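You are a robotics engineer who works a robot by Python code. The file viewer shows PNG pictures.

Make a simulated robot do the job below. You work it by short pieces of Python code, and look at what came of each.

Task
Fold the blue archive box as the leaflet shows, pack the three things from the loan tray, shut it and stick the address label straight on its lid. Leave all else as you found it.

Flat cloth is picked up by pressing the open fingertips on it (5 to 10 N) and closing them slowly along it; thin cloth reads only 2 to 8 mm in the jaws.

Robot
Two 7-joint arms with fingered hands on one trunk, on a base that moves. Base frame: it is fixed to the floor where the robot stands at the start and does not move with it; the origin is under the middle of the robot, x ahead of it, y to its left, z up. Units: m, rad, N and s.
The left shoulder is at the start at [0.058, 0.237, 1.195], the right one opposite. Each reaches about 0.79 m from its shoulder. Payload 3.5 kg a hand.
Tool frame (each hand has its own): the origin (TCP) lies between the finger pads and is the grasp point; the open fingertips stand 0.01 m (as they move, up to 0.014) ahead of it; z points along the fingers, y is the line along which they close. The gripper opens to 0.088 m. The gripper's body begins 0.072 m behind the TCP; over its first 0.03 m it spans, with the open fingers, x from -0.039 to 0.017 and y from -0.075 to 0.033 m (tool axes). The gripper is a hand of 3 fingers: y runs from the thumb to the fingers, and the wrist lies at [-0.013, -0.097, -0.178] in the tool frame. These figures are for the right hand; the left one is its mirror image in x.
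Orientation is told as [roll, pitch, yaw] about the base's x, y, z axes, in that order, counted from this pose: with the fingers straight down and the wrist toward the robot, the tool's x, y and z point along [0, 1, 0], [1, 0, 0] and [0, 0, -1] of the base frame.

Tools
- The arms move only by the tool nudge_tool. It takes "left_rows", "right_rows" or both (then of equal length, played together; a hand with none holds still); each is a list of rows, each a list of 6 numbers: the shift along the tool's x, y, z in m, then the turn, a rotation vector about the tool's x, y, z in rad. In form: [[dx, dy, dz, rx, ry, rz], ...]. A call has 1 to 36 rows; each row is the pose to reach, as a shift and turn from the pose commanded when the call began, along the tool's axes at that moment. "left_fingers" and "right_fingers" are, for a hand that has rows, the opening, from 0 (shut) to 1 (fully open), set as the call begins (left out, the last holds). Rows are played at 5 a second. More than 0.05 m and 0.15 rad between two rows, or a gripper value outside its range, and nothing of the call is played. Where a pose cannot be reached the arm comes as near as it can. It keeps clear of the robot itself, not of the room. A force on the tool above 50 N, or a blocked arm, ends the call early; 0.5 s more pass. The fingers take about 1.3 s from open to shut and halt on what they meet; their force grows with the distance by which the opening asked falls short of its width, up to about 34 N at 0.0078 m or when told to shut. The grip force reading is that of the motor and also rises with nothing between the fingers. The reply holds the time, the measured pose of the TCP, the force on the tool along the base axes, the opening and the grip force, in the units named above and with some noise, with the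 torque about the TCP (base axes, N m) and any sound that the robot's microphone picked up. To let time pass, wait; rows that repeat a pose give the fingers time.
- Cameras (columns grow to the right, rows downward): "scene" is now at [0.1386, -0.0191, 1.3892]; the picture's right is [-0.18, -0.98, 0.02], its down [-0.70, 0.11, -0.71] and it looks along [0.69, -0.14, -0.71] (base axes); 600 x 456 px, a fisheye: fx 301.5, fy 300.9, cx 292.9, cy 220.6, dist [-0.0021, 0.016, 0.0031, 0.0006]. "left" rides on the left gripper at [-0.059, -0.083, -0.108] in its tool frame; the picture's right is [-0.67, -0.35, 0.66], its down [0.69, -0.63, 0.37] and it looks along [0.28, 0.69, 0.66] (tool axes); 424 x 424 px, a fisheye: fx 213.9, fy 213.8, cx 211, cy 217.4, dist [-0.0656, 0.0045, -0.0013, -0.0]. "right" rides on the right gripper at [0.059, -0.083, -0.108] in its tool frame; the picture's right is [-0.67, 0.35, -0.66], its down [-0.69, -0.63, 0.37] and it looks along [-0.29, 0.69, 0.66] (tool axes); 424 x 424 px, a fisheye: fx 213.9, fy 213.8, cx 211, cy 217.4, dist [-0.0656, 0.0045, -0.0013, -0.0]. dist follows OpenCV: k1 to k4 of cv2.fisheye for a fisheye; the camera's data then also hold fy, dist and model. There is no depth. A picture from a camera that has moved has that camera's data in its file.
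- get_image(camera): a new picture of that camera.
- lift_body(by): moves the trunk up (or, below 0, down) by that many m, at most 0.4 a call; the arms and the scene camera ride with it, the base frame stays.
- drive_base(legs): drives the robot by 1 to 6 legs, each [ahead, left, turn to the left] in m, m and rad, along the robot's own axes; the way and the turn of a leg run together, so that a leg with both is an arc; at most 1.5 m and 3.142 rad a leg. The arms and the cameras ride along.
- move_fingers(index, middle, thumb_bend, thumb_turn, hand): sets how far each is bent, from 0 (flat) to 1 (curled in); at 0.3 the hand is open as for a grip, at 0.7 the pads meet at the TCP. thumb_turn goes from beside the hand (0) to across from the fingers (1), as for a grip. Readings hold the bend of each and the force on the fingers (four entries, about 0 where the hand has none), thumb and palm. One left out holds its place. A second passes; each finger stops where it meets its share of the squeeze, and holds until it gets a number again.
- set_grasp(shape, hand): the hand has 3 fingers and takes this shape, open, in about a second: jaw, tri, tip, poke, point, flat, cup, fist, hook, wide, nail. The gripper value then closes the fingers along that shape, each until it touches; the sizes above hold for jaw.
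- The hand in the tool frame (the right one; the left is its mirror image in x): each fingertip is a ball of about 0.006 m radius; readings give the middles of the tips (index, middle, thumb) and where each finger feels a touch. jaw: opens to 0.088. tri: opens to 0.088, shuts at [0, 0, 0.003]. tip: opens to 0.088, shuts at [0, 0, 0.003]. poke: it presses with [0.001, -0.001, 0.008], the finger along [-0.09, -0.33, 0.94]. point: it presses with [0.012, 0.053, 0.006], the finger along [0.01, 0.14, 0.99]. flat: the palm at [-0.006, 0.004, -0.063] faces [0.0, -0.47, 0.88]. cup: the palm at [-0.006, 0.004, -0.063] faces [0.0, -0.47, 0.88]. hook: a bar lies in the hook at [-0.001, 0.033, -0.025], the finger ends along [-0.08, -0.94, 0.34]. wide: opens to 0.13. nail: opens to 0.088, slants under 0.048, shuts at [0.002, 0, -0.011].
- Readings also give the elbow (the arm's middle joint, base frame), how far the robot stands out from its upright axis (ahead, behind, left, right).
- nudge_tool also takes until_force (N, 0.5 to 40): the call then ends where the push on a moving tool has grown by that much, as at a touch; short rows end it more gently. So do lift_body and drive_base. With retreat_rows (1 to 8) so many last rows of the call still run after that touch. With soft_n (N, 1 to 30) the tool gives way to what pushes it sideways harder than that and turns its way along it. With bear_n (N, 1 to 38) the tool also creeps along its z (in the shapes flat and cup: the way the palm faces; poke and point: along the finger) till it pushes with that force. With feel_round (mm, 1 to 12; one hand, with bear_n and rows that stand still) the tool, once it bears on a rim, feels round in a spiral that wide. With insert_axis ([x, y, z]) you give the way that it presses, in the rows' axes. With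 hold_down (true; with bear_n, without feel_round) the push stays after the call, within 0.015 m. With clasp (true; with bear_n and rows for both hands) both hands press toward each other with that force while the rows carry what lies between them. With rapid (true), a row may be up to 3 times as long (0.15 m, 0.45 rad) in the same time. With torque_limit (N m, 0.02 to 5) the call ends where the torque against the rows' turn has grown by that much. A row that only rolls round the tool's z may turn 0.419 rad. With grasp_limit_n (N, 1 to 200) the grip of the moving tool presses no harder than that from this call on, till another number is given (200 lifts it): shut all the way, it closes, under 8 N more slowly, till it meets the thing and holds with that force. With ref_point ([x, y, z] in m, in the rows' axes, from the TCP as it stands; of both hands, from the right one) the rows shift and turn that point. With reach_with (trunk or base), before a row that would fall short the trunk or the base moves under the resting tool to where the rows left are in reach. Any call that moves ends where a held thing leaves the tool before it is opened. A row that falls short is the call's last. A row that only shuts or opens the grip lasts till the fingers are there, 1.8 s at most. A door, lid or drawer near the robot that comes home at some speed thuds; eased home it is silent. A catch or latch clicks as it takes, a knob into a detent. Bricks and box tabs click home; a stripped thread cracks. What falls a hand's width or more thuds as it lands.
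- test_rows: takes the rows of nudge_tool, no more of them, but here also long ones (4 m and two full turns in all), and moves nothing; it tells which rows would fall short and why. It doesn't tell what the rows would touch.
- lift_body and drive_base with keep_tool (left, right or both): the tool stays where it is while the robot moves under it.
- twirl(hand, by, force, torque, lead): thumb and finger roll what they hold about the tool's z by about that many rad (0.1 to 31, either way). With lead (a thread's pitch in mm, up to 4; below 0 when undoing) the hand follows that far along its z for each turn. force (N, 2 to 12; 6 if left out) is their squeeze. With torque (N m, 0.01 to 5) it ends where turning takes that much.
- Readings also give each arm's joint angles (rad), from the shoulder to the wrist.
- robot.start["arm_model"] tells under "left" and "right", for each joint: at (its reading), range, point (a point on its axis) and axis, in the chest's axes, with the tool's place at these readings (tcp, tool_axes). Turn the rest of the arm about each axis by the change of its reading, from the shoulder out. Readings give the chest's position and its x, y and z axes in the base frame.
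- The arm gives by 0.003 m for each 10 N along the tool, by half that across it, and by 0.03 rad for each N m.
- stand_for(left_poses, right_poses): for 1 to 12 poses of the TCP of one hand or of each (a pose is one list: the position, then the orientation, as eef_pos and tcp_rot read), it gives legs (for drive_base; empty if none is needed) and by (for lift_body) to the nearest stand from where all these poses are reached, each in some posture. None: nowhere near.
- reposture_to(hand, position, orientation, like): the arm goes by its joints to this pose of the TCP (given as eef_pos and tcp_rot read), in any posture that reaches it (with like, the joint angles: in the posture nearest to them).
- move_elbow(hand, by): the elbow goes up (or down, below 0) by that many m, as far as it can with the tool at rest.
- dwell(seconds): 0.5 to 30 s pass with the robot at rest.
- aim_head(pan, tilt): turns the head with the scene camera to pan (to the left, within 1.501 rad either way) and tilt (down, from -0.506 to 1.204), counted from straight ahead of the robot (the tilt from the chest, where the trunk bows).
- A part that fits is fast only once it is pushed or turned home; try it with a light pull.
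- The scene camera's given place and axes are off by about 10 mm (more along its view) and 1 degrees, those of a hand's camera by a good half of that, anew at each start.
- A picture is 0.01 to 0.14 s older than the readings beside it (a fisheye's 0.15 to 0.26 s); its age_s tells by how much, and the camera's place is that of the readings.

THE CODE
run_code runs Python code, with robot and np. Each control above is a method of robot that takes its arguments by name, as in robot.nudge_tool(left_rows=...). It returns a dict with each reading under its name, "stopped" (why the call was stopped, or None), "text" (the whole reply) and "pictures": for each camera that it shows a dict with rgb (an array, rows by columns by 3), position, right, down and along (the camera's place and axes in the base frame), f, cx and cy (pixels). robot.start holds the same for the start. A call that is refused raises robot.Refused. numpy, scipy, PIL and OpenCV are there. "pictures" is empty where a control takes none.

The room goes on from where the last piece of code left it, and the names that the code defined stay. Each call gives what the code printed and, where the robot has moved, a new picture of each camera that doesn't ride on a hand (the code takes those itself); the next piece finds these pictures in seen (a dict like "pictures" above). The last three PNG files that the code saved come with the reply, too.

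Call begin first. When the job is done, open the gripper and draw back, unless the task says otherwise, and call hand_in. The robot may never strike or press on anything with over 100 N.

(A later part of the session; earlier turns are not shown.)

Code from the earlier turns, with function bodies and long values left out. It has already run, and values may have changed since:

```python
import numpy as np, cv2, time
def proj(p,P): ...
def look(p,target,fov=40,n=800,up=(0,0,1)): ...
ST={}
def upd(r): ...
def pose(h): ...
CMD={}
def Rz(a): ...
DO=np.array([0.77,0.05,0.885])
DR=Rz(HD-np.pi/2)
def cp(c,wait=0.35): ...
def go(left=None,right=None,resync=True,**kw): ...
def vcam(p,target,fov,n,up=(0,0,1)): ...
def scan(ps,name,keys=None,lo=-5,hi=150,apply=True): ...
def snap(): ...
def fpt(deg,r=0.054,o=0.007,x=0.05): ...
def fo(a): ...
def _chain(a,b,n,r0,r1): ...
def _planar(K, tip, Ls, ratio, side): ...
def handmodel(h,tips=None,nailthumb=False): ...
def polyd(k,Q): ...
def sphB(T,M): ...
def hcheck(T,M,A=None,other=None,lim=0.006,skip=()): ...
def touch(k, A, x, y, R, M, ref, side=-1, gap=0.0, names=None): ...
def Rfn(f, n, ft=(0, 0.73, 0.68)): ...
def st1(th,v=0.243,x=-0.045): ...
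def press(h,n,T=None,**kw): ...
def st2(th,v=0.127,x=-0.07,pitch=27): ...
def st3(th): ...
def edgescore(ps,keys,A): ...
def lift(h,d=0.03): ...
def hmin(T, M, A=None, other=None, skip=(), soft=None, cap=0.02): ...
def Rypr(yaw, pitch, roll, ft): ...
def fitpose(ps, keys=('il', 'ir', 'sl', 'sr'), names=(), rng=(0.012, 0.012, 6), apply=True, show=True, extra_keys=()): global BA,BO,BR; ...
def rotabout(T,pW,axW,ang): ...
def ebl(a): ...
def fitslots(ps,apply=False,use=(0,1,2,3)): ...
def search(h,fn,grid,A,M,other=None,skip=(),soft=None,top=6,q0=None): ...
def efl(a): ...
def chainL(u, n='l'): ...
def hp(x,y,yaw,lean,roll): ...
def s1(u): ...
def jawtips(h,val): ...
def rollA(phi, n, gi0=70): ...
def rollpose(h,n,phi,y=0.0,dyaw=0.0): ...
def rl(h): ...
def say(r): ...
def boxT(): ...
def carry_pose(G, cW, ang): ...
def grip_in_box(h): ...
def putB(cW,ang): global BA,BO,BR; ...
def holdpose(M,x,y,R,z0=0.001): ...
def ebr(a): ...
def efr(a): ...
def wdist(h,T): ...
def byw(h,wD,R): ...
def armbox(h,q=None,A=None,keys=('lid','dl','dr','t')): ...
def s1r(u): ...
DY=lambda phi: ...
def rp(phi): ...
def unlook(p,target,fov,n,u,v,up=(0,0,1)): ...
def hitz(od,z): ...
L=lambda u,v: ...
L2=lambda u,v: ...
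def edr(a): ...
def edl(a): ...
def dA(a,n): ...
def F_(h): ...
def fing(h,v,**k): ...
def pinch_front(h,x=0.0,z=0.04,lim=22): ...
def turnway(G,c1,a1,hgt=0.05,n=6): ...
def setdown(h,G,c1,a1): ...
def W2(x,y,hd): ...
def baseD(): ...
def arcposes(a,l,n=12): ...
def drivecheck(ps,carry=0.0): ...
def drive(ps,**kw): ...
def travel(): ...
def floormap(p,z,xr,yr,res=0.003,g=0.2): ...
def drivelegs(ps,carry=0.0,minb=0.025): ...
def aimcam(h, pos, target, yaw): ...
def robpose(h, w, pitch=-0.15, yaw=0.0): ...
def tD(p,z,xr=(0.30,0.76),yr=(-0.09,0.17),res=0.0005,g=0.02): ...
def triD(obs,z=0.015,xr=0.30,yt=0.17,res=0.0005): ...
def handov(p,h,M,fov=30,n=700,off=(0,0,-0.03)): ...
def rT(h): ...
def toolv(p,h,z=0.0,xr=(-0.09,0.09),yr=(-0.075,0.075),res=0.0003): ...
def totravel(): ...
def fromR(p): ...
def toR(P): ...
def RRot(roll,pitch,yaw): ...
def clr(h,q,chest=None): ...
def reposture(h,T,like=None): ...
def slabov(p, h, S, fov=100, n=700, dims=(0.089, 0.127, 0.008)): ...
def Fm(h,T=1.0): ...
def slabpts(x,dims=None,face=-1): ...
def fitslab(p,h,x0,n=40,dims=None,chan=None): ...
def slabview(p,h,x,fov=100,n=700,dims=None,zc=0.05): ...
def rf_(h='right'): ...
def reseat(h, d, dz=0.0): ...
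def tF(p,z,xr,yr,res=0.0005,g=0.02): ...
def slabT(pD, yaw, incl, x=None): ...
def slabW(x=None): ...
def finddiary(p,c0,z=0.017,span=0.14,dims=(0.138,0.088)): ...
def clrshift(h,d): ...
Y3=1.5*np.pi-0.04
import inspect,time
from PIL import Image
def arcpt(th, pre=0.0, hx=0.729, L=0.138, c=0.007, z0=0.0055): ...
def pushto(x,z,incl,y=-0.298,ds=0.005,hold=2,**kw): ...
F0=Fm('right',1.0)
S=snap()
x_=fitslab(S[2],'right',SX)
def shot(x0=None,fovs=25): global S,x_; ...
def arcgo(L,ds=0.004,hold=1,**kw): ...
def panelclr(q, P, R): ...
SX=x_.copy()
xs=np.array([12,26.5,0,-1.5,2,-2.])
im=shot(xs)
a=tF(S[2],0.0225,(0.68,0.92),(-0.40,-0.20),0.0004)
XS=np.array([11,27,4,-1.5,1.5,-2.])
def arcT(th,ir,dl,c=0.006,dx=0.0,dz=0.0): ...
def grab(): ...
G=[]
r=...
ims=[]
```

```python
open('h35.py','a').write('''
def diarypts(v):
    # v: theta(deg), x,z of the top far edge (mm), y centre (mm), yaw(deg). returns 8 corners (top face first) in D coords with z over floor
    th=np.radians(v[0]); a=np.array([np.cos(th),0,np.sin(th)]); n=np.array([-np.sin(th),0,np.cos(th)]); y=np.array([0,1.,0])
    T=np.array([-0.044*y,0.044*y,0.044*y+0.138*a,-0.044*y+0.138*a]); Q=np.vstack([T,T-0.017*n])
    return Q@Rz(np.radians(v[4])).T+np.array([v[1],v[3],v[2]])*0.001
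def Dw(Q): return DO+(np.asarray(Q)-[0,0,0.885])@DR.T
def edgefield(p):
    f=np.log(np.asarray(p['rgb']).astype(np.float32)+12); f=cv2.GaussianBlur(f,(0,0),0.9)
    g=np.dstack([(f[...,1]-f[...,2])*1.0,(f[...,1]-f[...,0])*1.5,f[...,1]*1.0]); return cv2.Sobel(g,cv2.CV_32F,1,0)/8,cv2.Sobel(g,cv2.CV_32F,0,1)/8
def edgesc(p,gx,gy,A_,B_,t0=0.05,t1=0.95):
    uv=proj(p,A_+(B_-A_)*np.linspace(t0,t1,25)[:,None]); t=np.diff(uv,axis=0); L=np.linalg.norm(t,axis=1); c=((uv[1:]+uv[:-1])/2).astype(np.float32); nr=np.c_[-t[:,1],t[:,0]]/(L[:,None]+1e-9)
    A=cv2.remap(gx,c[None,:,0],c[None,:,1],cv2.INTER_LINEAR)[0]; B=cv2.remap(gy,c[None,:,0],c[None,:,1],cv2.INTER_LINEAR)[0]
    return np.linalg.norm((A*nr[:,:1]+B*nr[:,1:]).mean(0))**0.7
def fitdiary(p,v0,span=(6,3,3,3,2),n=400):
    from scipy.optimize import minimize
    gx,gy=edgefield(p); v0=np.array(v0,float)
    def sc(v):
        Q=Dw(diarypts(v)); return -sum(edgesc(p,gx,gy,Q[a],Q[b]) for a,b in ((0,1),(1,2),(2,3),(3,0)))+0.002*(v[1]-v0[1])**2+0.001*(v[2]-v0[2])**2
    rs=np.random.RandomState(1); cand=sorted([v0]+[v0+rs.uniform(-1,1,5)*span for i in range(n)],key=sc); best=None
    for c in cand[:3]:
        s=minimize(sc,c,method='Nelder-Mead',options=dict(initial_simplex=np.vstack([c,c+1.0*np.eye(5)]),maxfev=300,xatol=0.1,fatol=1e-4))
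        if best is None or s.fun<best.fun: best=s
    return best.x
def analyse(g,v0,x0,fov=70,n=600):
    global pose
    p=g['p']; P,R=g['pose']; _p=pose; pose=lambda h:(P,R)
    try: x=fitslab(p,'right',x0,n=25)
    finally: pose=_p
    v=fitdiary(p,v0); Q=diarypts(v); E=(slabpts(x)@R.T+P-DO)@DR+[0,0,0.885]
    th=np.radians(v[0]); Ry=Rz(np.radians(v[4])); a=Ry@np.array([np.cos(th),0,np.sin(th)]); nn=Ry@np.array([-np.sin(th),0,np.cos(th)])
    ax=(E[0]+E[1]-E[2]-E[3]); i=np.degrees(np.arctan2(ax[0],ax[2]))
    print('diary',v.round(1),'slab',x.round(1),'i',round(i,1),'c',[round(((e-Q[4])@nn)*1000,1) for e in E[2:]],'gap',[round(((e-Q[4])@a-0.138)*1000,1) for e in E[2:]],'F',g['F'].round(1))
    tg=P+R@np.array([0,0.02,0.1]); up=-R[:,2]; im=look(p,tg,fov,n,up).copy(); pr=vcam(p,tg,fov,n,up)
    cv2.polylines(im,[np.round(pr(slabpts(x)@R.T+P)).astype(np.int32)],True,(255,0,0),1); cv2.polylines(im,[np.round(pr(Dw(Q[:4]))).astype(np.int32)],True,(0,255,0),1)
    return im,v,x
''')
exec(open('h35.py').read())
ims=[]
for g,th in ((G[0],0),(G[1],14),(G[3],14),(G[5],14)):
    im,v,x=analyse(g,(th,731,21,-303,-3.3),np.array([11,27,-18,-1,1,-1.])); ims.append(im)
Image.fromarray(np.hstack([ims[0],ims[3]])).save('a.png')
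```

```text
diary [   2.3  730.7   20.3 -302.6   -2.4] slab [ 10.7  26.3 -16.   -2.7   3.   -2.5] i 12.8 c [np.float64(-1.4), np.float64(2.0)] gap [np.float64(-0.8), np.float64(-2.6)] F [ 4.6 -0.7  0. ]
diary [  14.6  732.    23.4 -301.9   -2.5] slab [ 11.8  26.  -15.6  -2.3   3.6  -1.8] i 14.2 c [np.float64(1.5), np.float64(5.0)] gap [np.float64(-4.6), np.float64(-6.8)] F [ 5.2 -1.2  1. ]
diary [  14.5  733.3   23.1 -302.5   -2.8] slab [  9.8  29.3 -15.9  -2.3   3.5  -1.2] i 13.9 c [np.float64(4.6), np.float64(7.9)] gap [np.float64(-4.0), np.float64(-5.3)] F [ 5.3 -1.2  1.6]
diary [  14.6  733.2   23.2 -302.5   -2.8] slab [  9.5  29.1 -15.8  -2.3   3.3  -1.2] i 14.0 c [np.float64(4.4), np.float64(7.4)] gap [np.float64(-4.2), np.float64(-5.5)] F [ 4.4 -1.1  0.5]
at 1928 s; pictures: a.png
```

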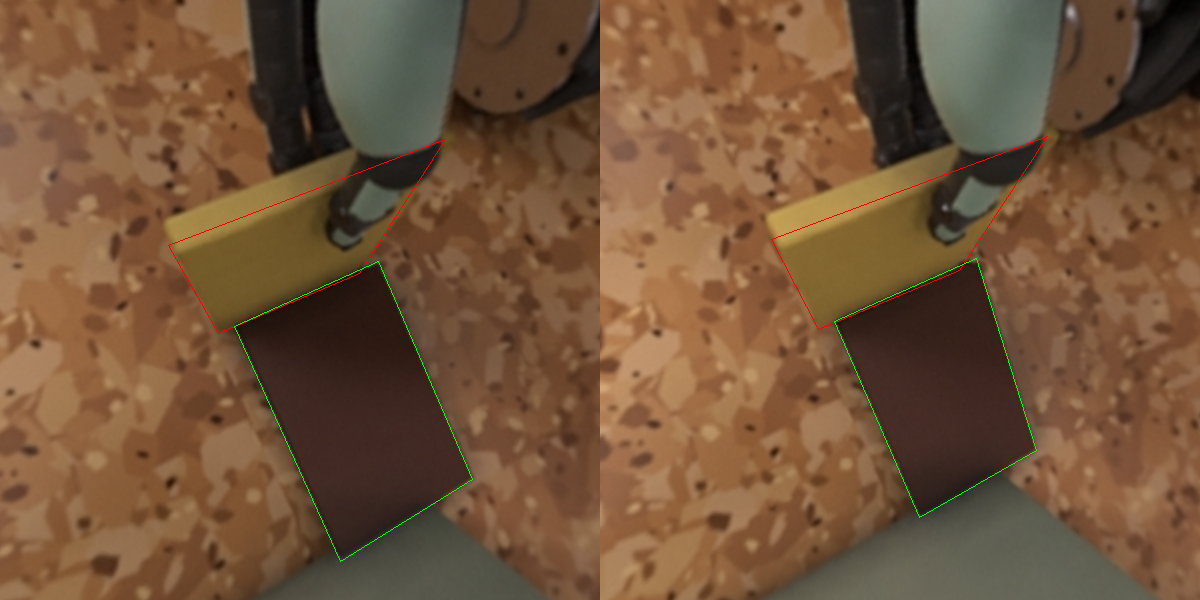

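```python
G=[]
for L in ([(20,0.2,23,0.004),(25,0.19,23,0.004)],[(30,0.17,22.5,0.004),(35,0.16,22,0.004)],[(40,0.15,21.5,0.004),(45,0.14,21,0.004)]):
    arcgo(L,ds=0.013,hold=2); time.sleep(0.25); G.append(grab()); G[-1]['th']=L[-1][0]
    if np.linalg.norm(G[-1]['F'][[0,2]])<2.2: print('lost?'); break
rf_()
ims=[]
for g in G:
    im,v,x=analyse(g,(g['th'],732,20,-302.5,-2.8),np.array([11,27,-16,-2,3,-1.5]),n=400); ims.append(im)
Image.fromarray(np.hstack(ims)).save('a.png')
```

```text
(25, 0.19, 23, 0.004) F [ 4.6  -0.63  1.9 ]  clr 0.106
(35, 0.16, 22, 0.004) F [ 3.48 -0.53  2.8 ]  clr 0.084
(45, 0.14, 21, 0.004) F [ 2.14 -0.89  2.9 ]  clr 0.06
[[0.0063, 0.0077, 0.0042], [-0.0098, 0.0071, 0.0034], [0.0008, -0.0121, 0.0019]] [0.68, 0.7, 0.65, 1.0] [16.7  6.7 21. ] 0.0047 19.7
diary [  23.7  732.9   23.2 -302.4   -2.8] slab [ 10.9  28.  -15.7  -2.4   3.5  -1.8] i 13.7 c [np.float64(5.8), np.float64(9.3)] gap [np.float64(-5.3), np.float64(-6.4)] F [ 4.6 -0.6  1.9]
diary [  33.4  730.4   21.9 -302.8   -2.7] slab [ 10.2  24.5 -14.4  -2.5   3.9  -1.8] i 12.8 c [np.float64(4.1), np.float64(9.0)] gap [np.float64(-7.9), np.float64(-8.9)] F [ 3.5 -0.5  2.8]
diary [  43.4  730.6   21.5 -302.6   -2.9] slab [  9.9  27.6 -13.8  -2.    4.2  -2.2] i 11.2 c [np.float64(8.1), np.float64(12.8)] gap [np.float64(-6.0), np.float64(-6.8)] F [ 2.1 -0.9  2.9]
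at 1934 s; pictures: scene, a.png
```

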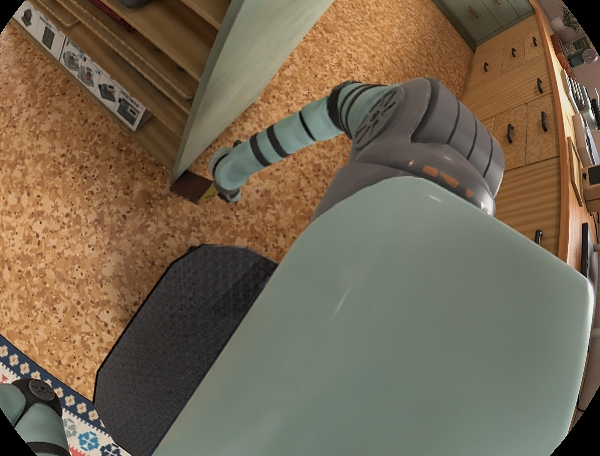

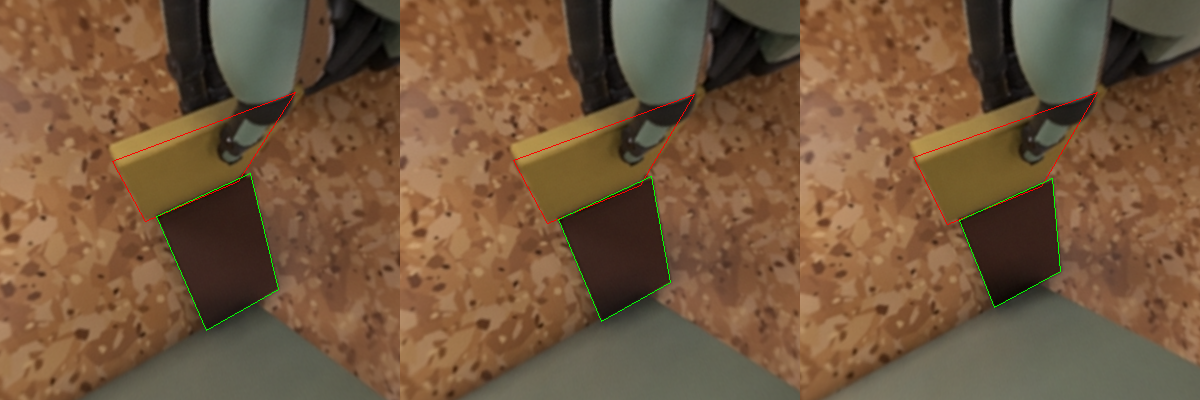

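```python
g=G[-1]; p=g['p']; P,R=g['pose']; Q=Dw(diarypts(v)); tg=(Q[2]+Q[3])/2
im=look(p,tg,36,700,-R[:,2]).astype(np.float32); im=np.clip(im*1.7,0,255).astype(np.uint8); pr=vcam(p,tg,36,700,-R[:,2]); im2=im.copy()
cv2.polylines(im2,[np.round(pr(Q[[2,3,7,6]])).astype(np.int32)],True,(0,255,0),1); cv2.polylines(im2,[np.round(pr(slabpts(x)@R.T+P)).astype(np.int32)],True,(255,0,0),1)
Image.fromarray(np.hstack([im,im2])).save('a.png')
s=seen['scene']; tg=Dw([0.80,-0.32,0.1]); im=look(s,tg,16,700); im=np.clip(im.astype(np.float32)*1.5,0,255).astype(np.uint8); im2=im.copy(); pr=vcam(s,tg,16,700,(0,0,1))
cv2.polylines(im2,[np.round(pr(Q[[0,3,7,4]])).astype(np.int32),np.round(pr(Q[[2,3,7,6]])).astype(np.int32)],True,(0,255,0),1); cv2.polylines(im2,[np.round(pr(slabpts(x)@R.T+P)).astype(np.int32)],True,(255,0,0),1)
Image.fromarray(np.hstack([im,im2])).save('b.png')
```

```text
at 1934 s; pictures: a.png, b.png
```

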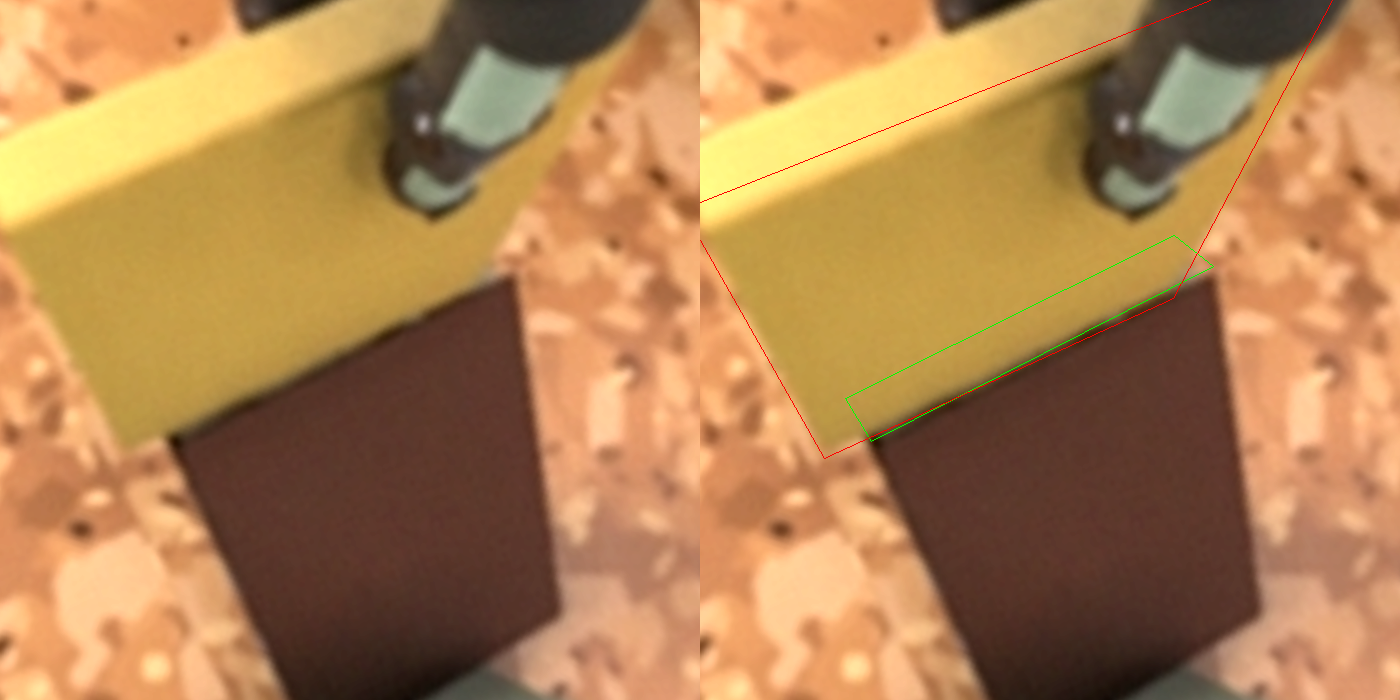

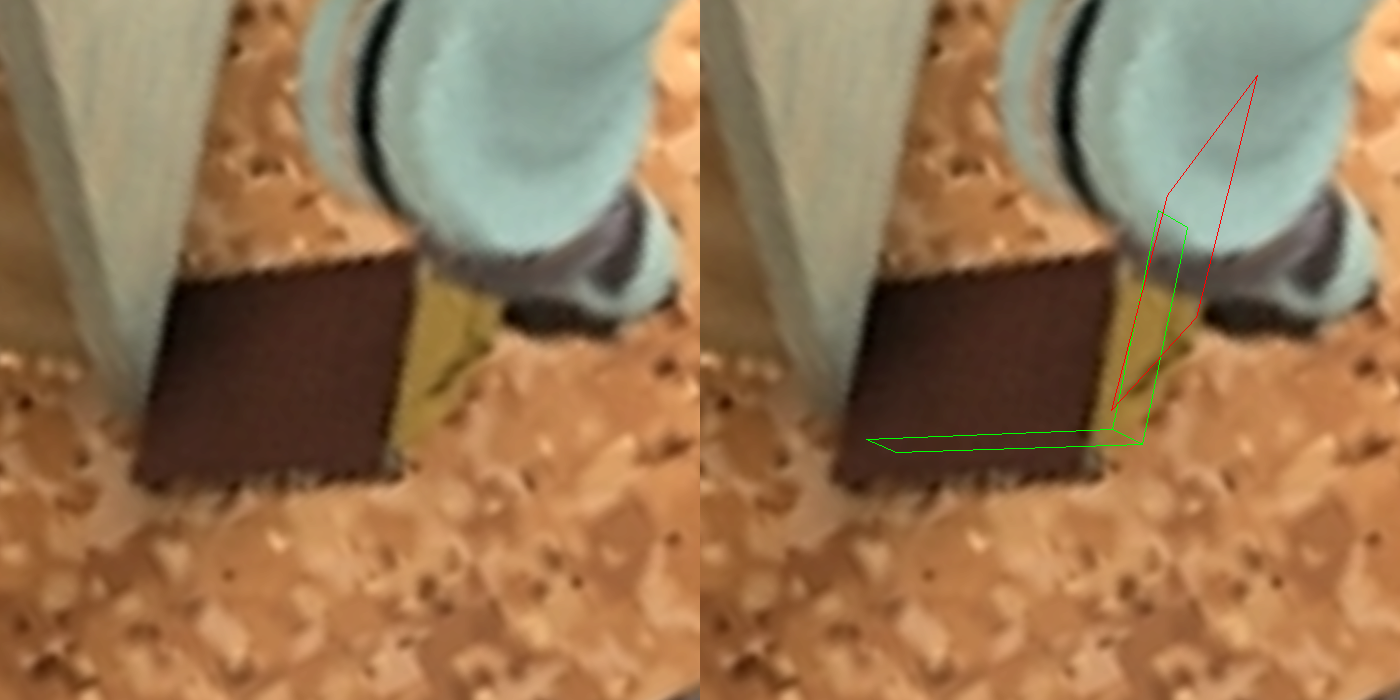

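```python
open('h35.py','a').write('''
def Emod(th,i,L,c):
    # leading edge of the slab when its bottom rolls on the end face (th,i in deg)
    t=np.radians(th); a=np.array([np.cos(t),np.sin(t)]); n=np.array([-np.sin(t),np.cos(t)]); o=np.array([0.731+0.017*np.sin(t),0.006]); ii=np.radians(i)
    if th+i<=90: return o+L*a+c*n
    return o+L*a+(c-0.008)*n+0.008*np.array([-np.cos(ii),np.sin(ii)])
def arc2(th,i,dl,dL=0.0):
    e=Emod(th,i,LE+dL,CE); xs=XS.copy(); xs[2]=4-dl
    return slabT((e[0],-0.298+0.058*(0.8675-e[0]),e[1]),Y3-0.015,np.radians(i),xs)
def calib(th,dl):
    # L and c that make the commanded pose agree with diary angle th and deflection dl
    P,R=CMD['right']; xs=XS.copy(); xs[2]=4-dl; E=(slabpts(xs)@R.T+P-DO)@DR+[0,0,0.885]; e=(E[2]+E[3])/2; ax=E[0]+E[1]-E[2]-E[3]; i=np.degrees(np.arctan2(ax[0],ax[2]))
    t=np.radians(th); d=e[[0,2]]-np.array([0.731+0.017*np.sin(t),0.006]); return d@[np.cos(t),np.sin(t)],d@[-np.sin(t),np.cos(t)],i
def go2(L,ds=0.006,hold=2):
    r=go(right=[arc2(*a) for a in L],resync=False,ds=ds,dr=0.06,hold=hold,quiet=True); time.sleep(0.25); g=grab(); g['th']=L[-1][0]; G.append(g)
    print(L[-1],'F',g['F'].round(1),r['stopped'] or '','clr',round(clr('right',ST['right_joint angles'])['table'],3),ST.get('heard')); return g
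''')
exec(open('h35.py').read())
LE,CE,i_=calib(43.4,18.3); print(LE,CE,i_)
ST['heard']=None
G=[]
go2([(48,10.5,17.5,-0.0005),(52,11,16.5,-0.001)])
go2([(55,12,15.5,-0.001),(58,13,14.5,-0.001)])
rf_()
ims=[]
for g in G:
    im,v,x=analyse(g,(g['th'],731,18,-302.5,-2.8),np.array([10,27,-12,-2,4,-2]),n=600,fov=50); ims.append(np.clip(im*1.5,0,255).astype(np.uint8))
Image.fromarray(np.hstack(ims)).save('a.png')
```

```text
0.1329221762301824 0.011056293451753425 10.70557206499768
(52, 11, 16.5, -0.001) F [ 1.5 -0.9  2.9]  clr 0.04 None
(58, 13, 14.5, -0.001) F [ 0.2 -1.   2.3]  clr 0.034 None
[[0.0046, 0.007, 0.0042], [-0.0092, 0.006, 0.0032], [0.0021, -0.0108, 0.0016]] [0.68, 0.7, 0.65, 1.0] [14.9  5.6 19.2] 0.0041 20.2
diary [  51.3  731.7   19.2 -301.6   -3.5] slab [  9.7  27.8 -12.6  -1.9   4.6  -1.7] i 11.0 c [np.float64(10.0), np.float64(14.8)] gap [np.float64(-5.6), np.float64(-5.7)] F [ 1.5 -0.9  2.9]
diary [  55.7  729.8   18.8 -302.4   -3.9] slab [  9.4  26.1 -11.3  -1.9   7.2  -2. ] i 12.5 c [np.float64(7.3), np.float64(15.3)] gap [np.float64(-8.0), np.float64(-7.9)] F [ 0.2 -1.   2.3]
at 1939 s; pictures: scene, a.png
```

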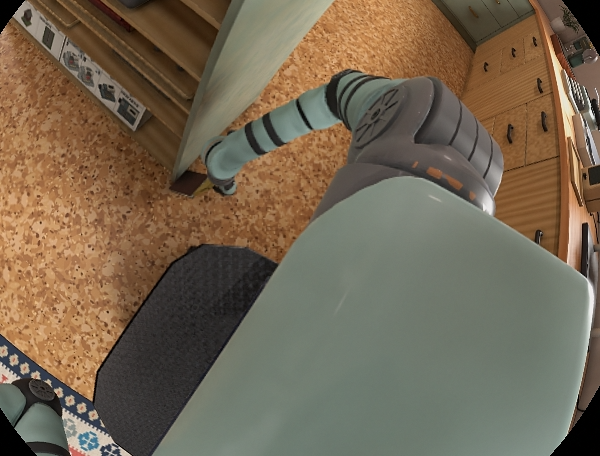

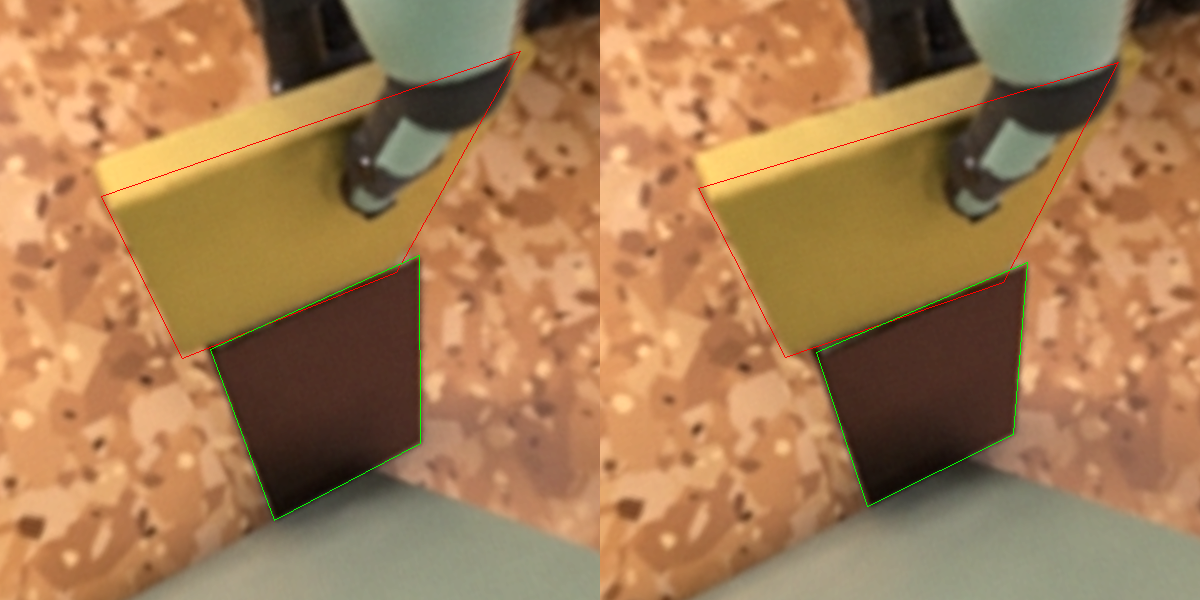

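```python
G=[]; dL=-0.0022
for a in [(60,16,13),(62.5,21,11),(65,26,8),(69,31,4.5),(74,34,2.5)]:
    g=go2([a+(dL,)]); t=np.radians(a[0]); Pf=g['F'][0]*np.cos(t)+g['F'][2]*np.sin(t); print('  P',round(Pf,1))
    if a[0]<66: dL+=np.clip((Pf-4.0)*0.0004,-0.001,0.001)
rf_()
ims=[]
for g in G[:0:-1][::-1]:
    P,R=g['pose']; ims.append(np.clip(look(g['p'],P+R@np.array([0,0.0,0.1]),60,350,-R[:,2])*1.5,0,255).astype(np.uint8))
Image.fromarray(np.hstack(ims)).save('a.png')
```

```text
(60, 16, 13, -0.0022) F [ 1.6 -1.4  3.7]  clr 0.04 None
  P 4.0
(62.5, 21, 11, np.float64(-0.0021987465790683776)) F [ 2.1 -1.4  4. ]  clr 0.053 None
  P 4.5
(65, 26, 8, np.float64(-0.001990476622666657)) F [ 4.4 -1.5  7.8]  clr 0.063 None
  P 8.9
(69, 31, 4.5, np.float64(-0.000990476622666657)) F [ 4.3 -0.5  7.4]  clr 0.067 None
  P 8.5
(74, 34, 2.5, np.float64(-0.000990476622666657)) F [ 5.4 -2.7 11.8]  clr 0.067 None
  P 12.8
[[0.0046, 0.007, 0.0042], [-0.0091, 0.0065, 0.0025], [0.0003, -0.0118, 0.0023]] [0.69, 0.7, 0.66, 1.0] [16.1  6.9 20.6] 0.0039 20.0
at 1946 s; pictures: scene, a.png
```

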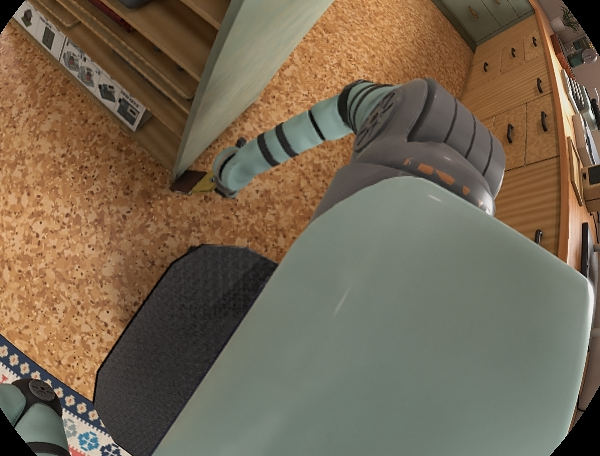

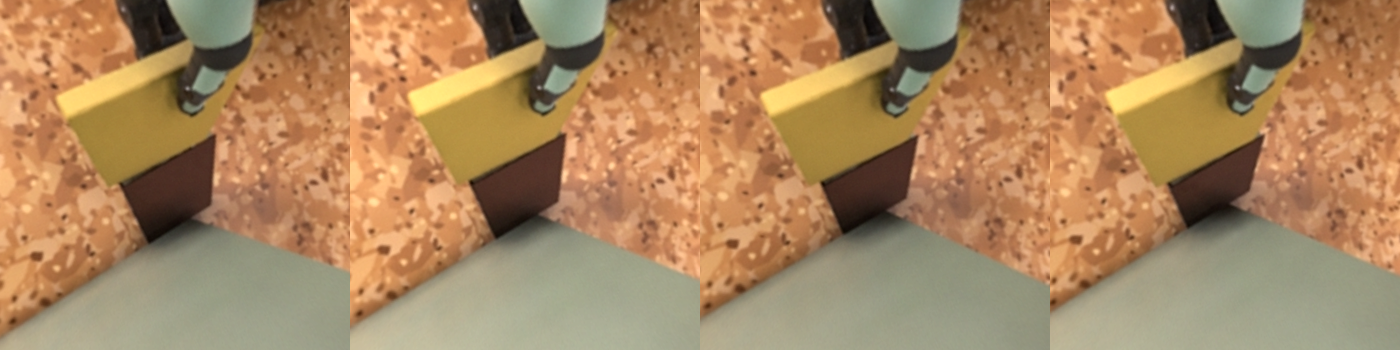

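```python
ims=[]
for g,th in ((G[2],61),(G[3],63),(G[4],67)):
    im,v,x=analyse(g,(th,731,15,-302.5,-3.3),np.array([10,27,-10,-2,4,-2]),n=450,fov=50); ims.append(np.clip(im*1.5,0,255).astype(np.uint8))
Image.fromarray(np.hstack(ims)).save('a.png')
s=seen['scene']; tg=Dw([0.80,-0.32,0.1]); im=look(s,tg,16,600); im=np.clip(im.astype(np.float32)*1.5,0,255).astype(np.uint8)
Image.fromarray(im).save('b.png')
```

```text
diary [  56.3  731.8   16.6 -301.7   -3.8] slab [  9.1  29.  -12.7  -1.6   5.1  -2.2] i 17.3 c [np.float64(13.0), np.float64(17.5)] gap [np.float64(-4.5), np.float64(-3.5)] F [ 4.4 -1.5  7.8]
diary [  58.   730.5   16.4 -302.1   -3.6] slab [  8.7  25.4 -11.8  -1.7   6.   -1.7] i 19.8 c [np.float64(10.6), np.float64(16.6)] gap [np.float64(-8.1), np.float64(-7.1)] F [ 4.3 -0.5  7.4]
diary [  60.8  732.1   14.6 -302.4   -3.9] slab [  9.9  29.9 -11.6  -1.2   5.1  -1.5] i 20.9 c [np.float64(13.7), np.float64(18.3)] gap [np.float64(-4.2), np.float64(-3.2)] F [ 5.4 -2.7 11.8]
at 1946 s; pictures: a.png, b.png
```

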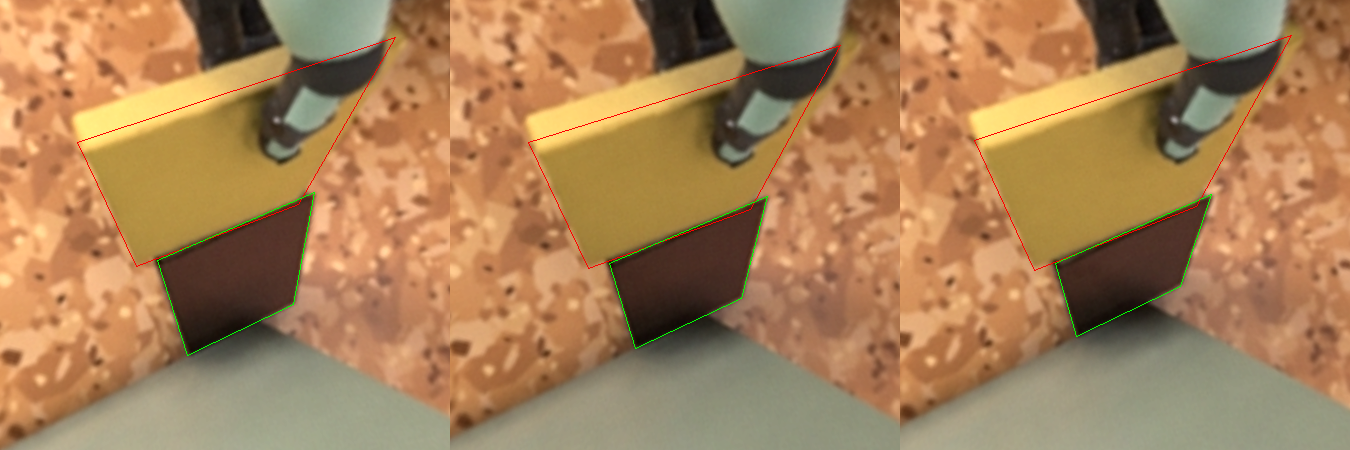

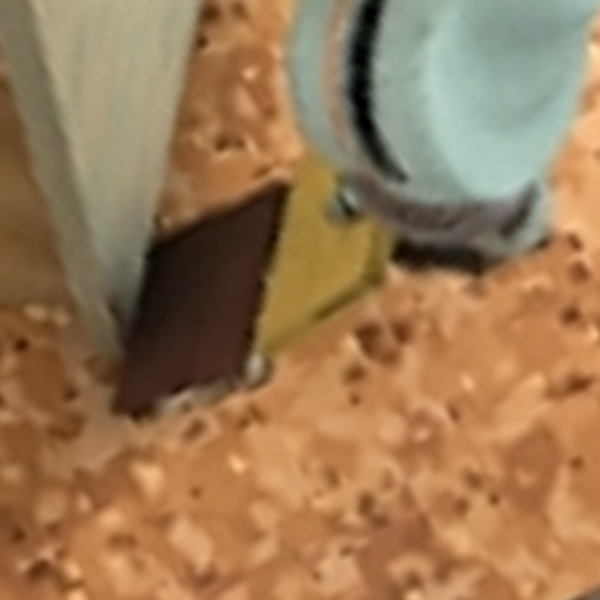

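```python
LE,CE,i_=calib(60.8,15.6); print(LE,CE,i_)
G=[]; dL=0.0012; Pf=None
for a in [(61.5,22,15.5),(63.5,24,15.2),(66,25.5,14.8),(69,26,14.4),(72.5,26,14),(76,26,13.7)]:
    g=go2([a+(round(dL,4),)]); t=np.radians(a[0]+3); Pf=g['F'][0]*np.cos(t)+g['F'][2]*np.sin(t); print('  P',round(Pf,1))
    if Pf<1.2: print('low'); break
    dL+=np.clip((Pf-5.5)*0.00022,-0.001,0.0008)
rf_()
ims=[]
for g in G[-3:]:
    im,v,x=analyse(g,(g['th'],731.5,13,-302.5,-3.6),np.array([9.5,29,-10,-1.5,5,-1.7]),n=450,fov=50); ims.append(np.clip(im*1.5,0,255).astype(np.uint8))
Image.fromarray(np.hstack(ims)).save('a.png')
```

```text
0.12892003558635914 0.016958168137561073 20.871120917278187
(61.5, 22, 15.5, 0.0012) F [ 3.8 -3.5  9.1]  clr 0.069 None
  P 9.9
(63.5, 24, 15.2, np.float64(0.002)) F [-0.1 -2.4  2.7]  clr 0.072 None
  P 2.4
(66, 25.5, 14.8, np.float64(0.0013)) F [-0.  -0.8  2.4]  clr 0.073 None
  P 2.2
(69, 26, 14.4, np.float64(0.0006)) F [ 0.8 -0.9  2. ]  clr 0.065 None
  P 2.1
(72.5, 26, 14, np.float64(-0.0001)) F [-0.2 -1.2  0.5]  clr 0.057 None
  P 0.4
low
[[0.0046, 0.007, 0.0042], [-0.0105, 0.0064, 0.0032], [0.0002, -0.0108, 0.0019]] [0.68, 0.69, 0.66, 1.0] [12.9  6.2 18.6] 0.0039 20.5
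diary [  75.1  733.8   10.2 -304.4   -2.5] slab [ 7.6 27.8  0.1 -2.2  2.8 -1.8] i 36.8 c [np.float64(16.0), np.float64(18.7)] gap [np.float64(-1.4), np.float64(0.3)] F [-0.  -0.8  2.4]
diary [  75.7  730.5   12.6 -304.6   -2.3] slab [ 8.4 26.3 -0.8 -2.   3.2 -2.5] i 35.9 c [np.float64(15.6), np.float64(19.2)] gap [np.float64(-5.9), np.float64(-4.3)] F [ 0.8 -0.9  2. ]
diary [  78.4  729.2   14.1 -302.2   -1.7] slab [ 8.1 28.  -0.8 -2.6  2.5 -1.7] i 35.2 c [np.float64(15.3), np.float64(18.2)] gap [np.float64(-7.5), np.float64(-5.8)] F [-0.2 -1.2  0.5]
at 1954 s; pictures: scene, a.png
```

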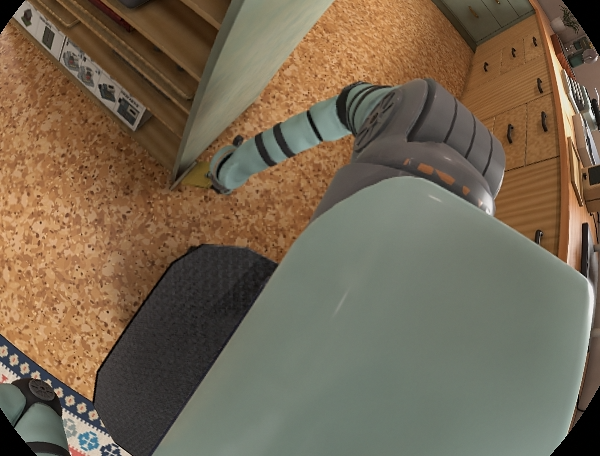

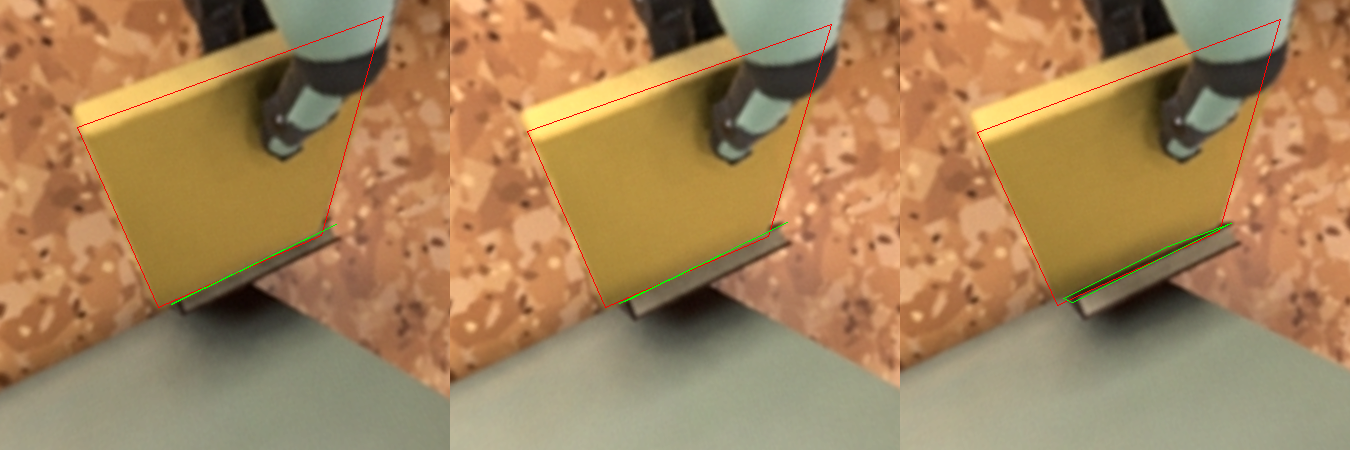

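```python
g=G[-1]; p=g['p']; P,R=g['pose']; tg=Dw([0.745,-0.30,0.14])
im=np.clip(look(p,tg,40,650,-R[:,2])*1.7,0,255).astype(np.uint8); pr=vcam(p,tg,40,650,-R[:,2]); im2=im.copy()
for th,col in ((80,(255,0,0)),(85,(0,255,0)),(90,(0,128,255))):
    Q=Dw(diarypts((th,731,6+17*np.cos(np.radians(th)),-302.5,-3.3))); cv2.polylines(im2,[np.round(pr(Q[[2,3,7,6]])).astype(np.int32)],True,col,1)
Image.fromarray(np.hstack([im,im2])).save('a.png')
s=seen['scene']; tg=Dw([0.77,-0.32,0.1]); im=look(s,tg,16,600); im=np.clip(im.astype(np.float32)*1.5,0,255).astype(np.uint8)
Image.fromarray(im).save('b.png'); print(ST.get('heard'))
```

```text
None
at 1954 s; pictures: a.png, b.png
```

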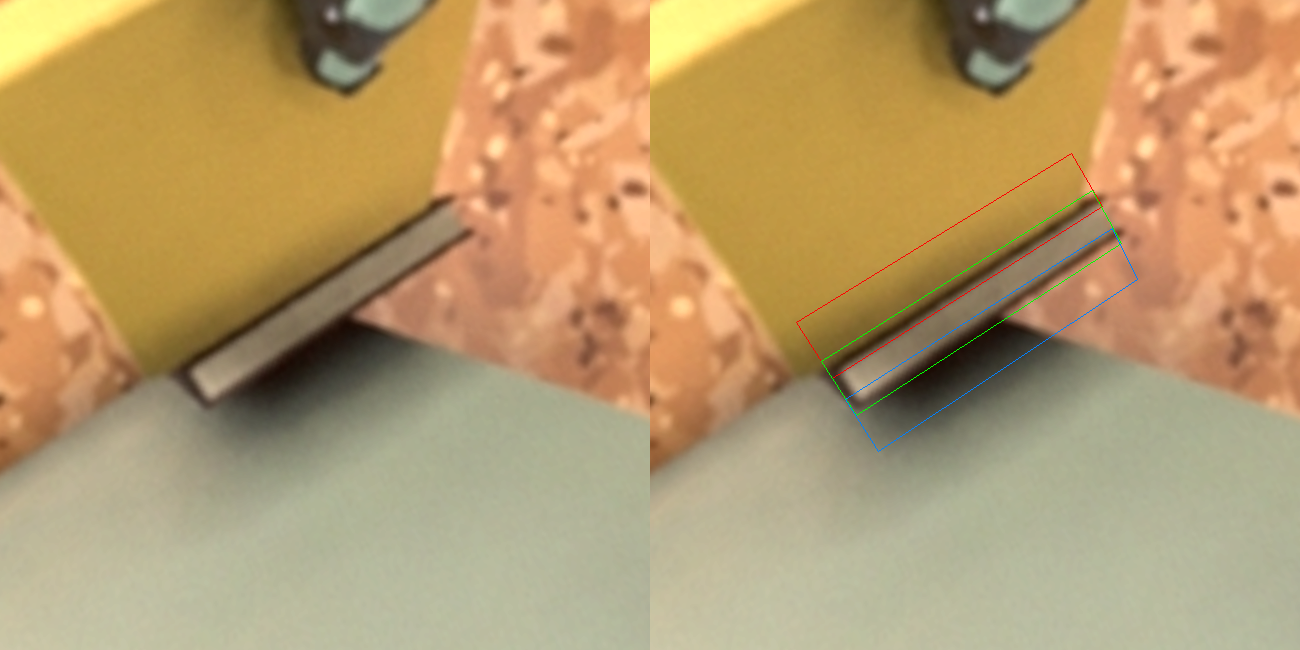

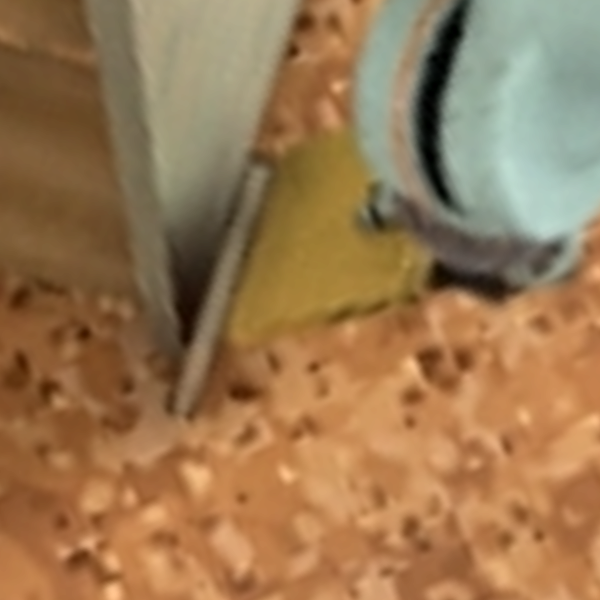

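```python
open('h35.py','a').write('''
def fitend(p,c0,n=500):
    # top end face of the standing diary: centre x,y (mm), z (mm), yaw, thickness
    from scipy.optimize import minimize
    gx,gy=edgefield(p); v0=np.array(c0,float)
    def pts(v): return Dw(np.array([(-v[4]/2,-44,0),(v[4]/2,-44,0),(v[4]/2,44,0),(-v[4]/2,44,0)])@Rz(np.radians(v[3])).T*0.001+v[:3]*0.001)
    def sc(v):
        Q=pts(v); return -sum(w*edgesc(p,gx,gy,Q[a],Q[b]) for a,b,w in ((0,1,.5),(1,2,1),(2,3,.5),(3,0,1)))+0.003*(v[2]-v0[2])**2+0.02*(v[4]-v0[4])**2
    rs=np.random.RandomState(1); cand=sorted([v0]+[v0+rs.uniform(-1,1,5)*[6,4,2,3,1] for i in range(n)],key=sc); best=None
    for c in cand[:3]:
        s=minimize(sc,c,method='Nelder-Mead',options=dict(initial_simplex=np.vstack([c,c+1.0*np.eye(5)]),maxfev=300,xatol=0.1,fatol=1e-4))
        if best is None or s.fun<best.fun: best=s
    return best.x,pts(best.x)
def endview(p,c0,fov=40,n=600):
    v,Q=fitend(p,c0); tg=Q.mean(0); up=DR[:,0]; im=np.clip(look(p,tg,fov,n,up)*1.6,0,255).astype(np.uint8); pr=vcam(p,tg,fov,n,up)
    cv2.polylines(im,[np.round(pr(Q)).astype(np.int32)],True,(0,255,0),1); print('end',v.round(1)); return im,v
''')
exec(open('h35.py').read())
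print(slabW(x).round(4))
P,R=CMD['right']
go(right=(P+DR@np.array([0.000,0,-0.016]),R),resync=False,ds=0.003,hold=2,quiet=True,until_force=3); time.sleep(0.25); g2=grab(); print(g2['F'].round(1))
a,va=endview(G[-1]['p'],(750,-303,143,-3.3,14)); b,vb=endview(g2['p'],(750,-303,143,-3.3,14))
Image.fromarray(np.hstack([a,b])).save('a.png')
```

```text
[[ 0.7586 -0.2526  0.1417]
 [ 0.7535 -0.3414  0.1439]]
[-0.1 -2.4  0.5]
end [ 752.  -306.4  142.4   -1.9   13.3]
end [ 750.9 -304.4  141.6   -2.    12.1]
at 1958 s; pictures: scene, a.png
```

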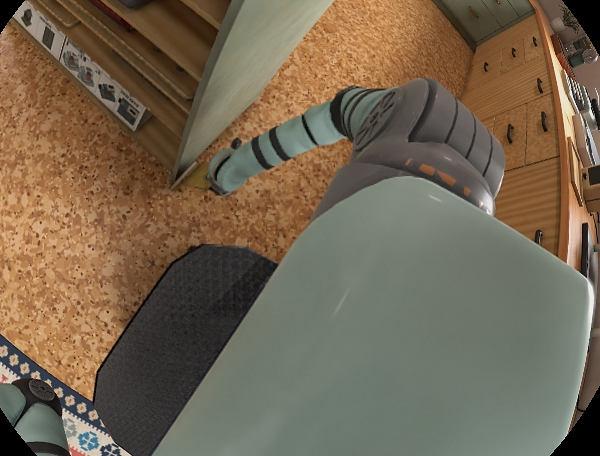

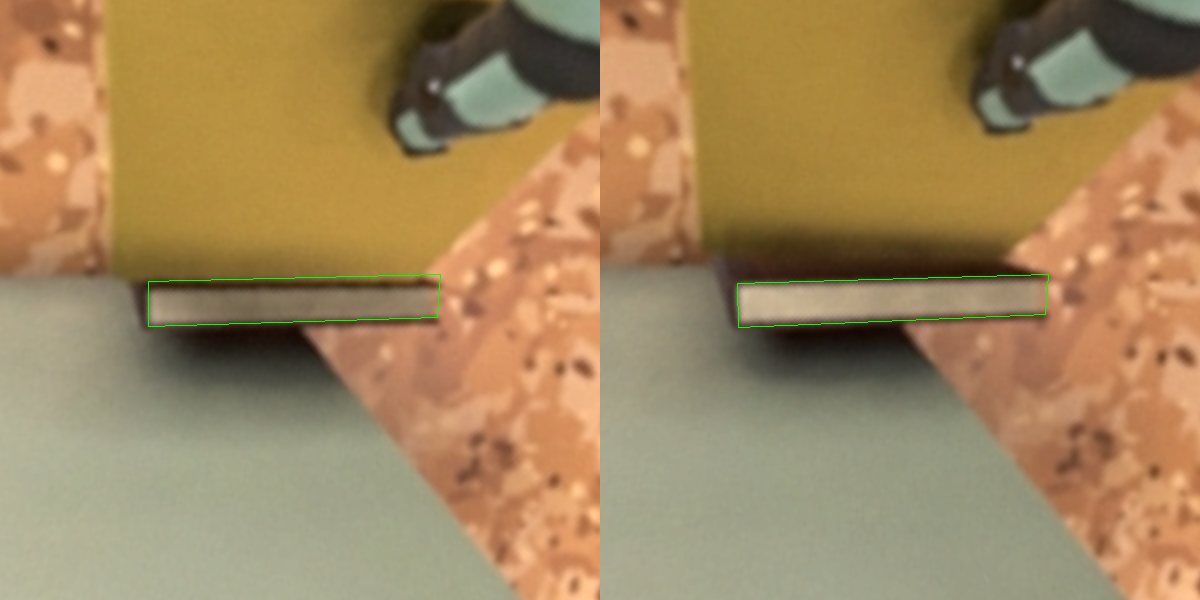

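```python
P,R=CMD['right']
go(right=(P+DR@np.array([0.005,0,0]),R),resync=False,ds=0.0015,hold=2,quiet=True); time.sleep(0.25); g3=grab()
b,vb=endview(g3['p'],(752,-304,142,-2,13))
s=cp('scene',0); tg=Dw([0.77,-0.32,0.1]); im=look(s,tg,16,600); im=np.clip(im.astype(np.float32)*1.5,0,255).astype(np.uint8)
Image.fromarray(np.hstack([b,im])).save('a.png')
```

```text
end [ 749.9 -306.   140.7   -2.2   11.8]
at 1963 s; pictures: scene, a.png
```

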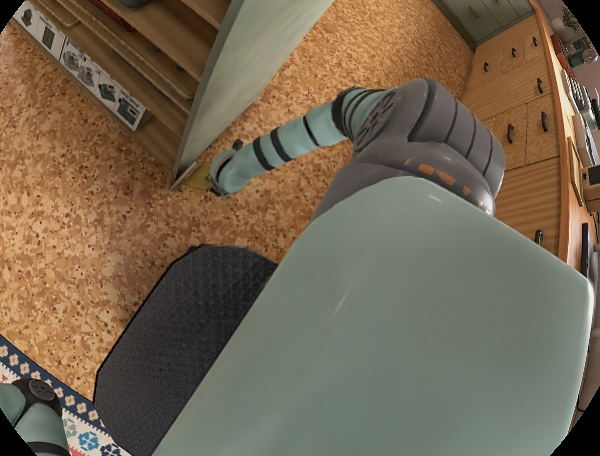

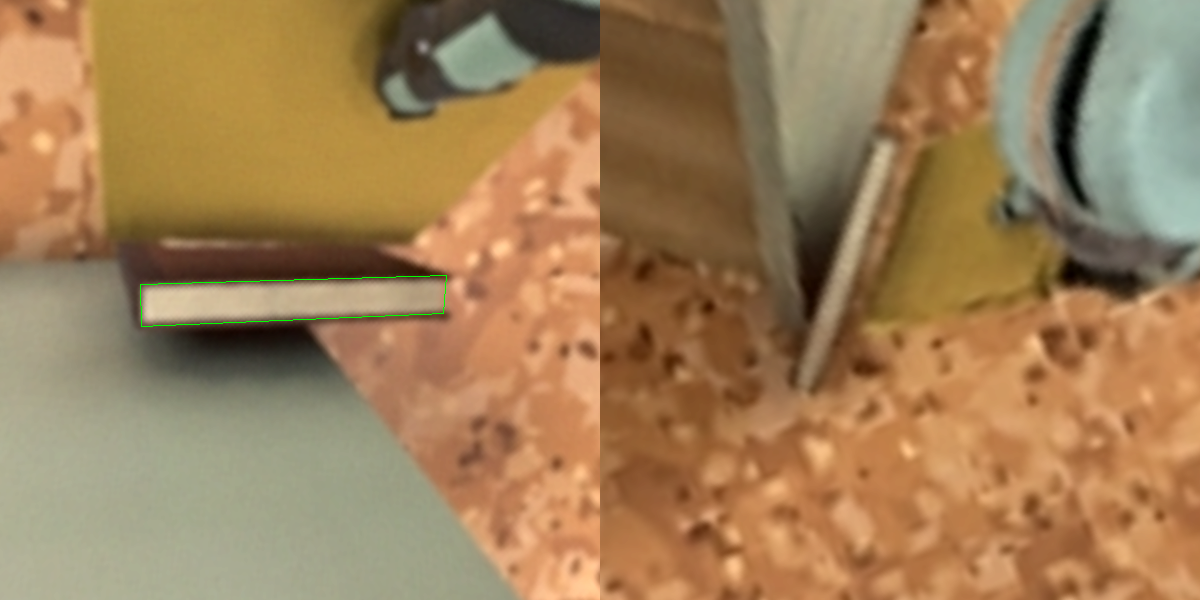

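```python
P,R=CMD['right']
go(right=(P+DR@np.array([0.04,0,0.005]),R),resync=False,ds=0.008,hold=2,quiet=True); time.sleep(0.25); g4=grab()
p=g4['p']; tg=Dw([0.75,-0.30,0.09]); up=DR[:,0]
im=np.clip(look(p,tg,40,650,up)*1.7,0,255).astype(np.uint8); pr=vcam(p,tg,40,650,up); im2=im.copy()
Q=Dw(diarypts((90,742,5,-304,-2.2))); cv2.polylines(im2,[np.round(pr(Q[[2,3,7,6]])).astype(np.int32),np.round(pr(Q[[4,5,6,7]])).astype(np.int32)],True,(0,255,0),1)
Image.fromarray(np.hstack([im,im2])).save('a.png'); x_=fitslab(p,'right',[8,28,0,-2,3,-2]); print(x_.round(1))
```

```text
[ 7.7 27.9 -2.5 -3.6  3.7 -2. ]
at 1967 s; pictures: scene, a.png
```

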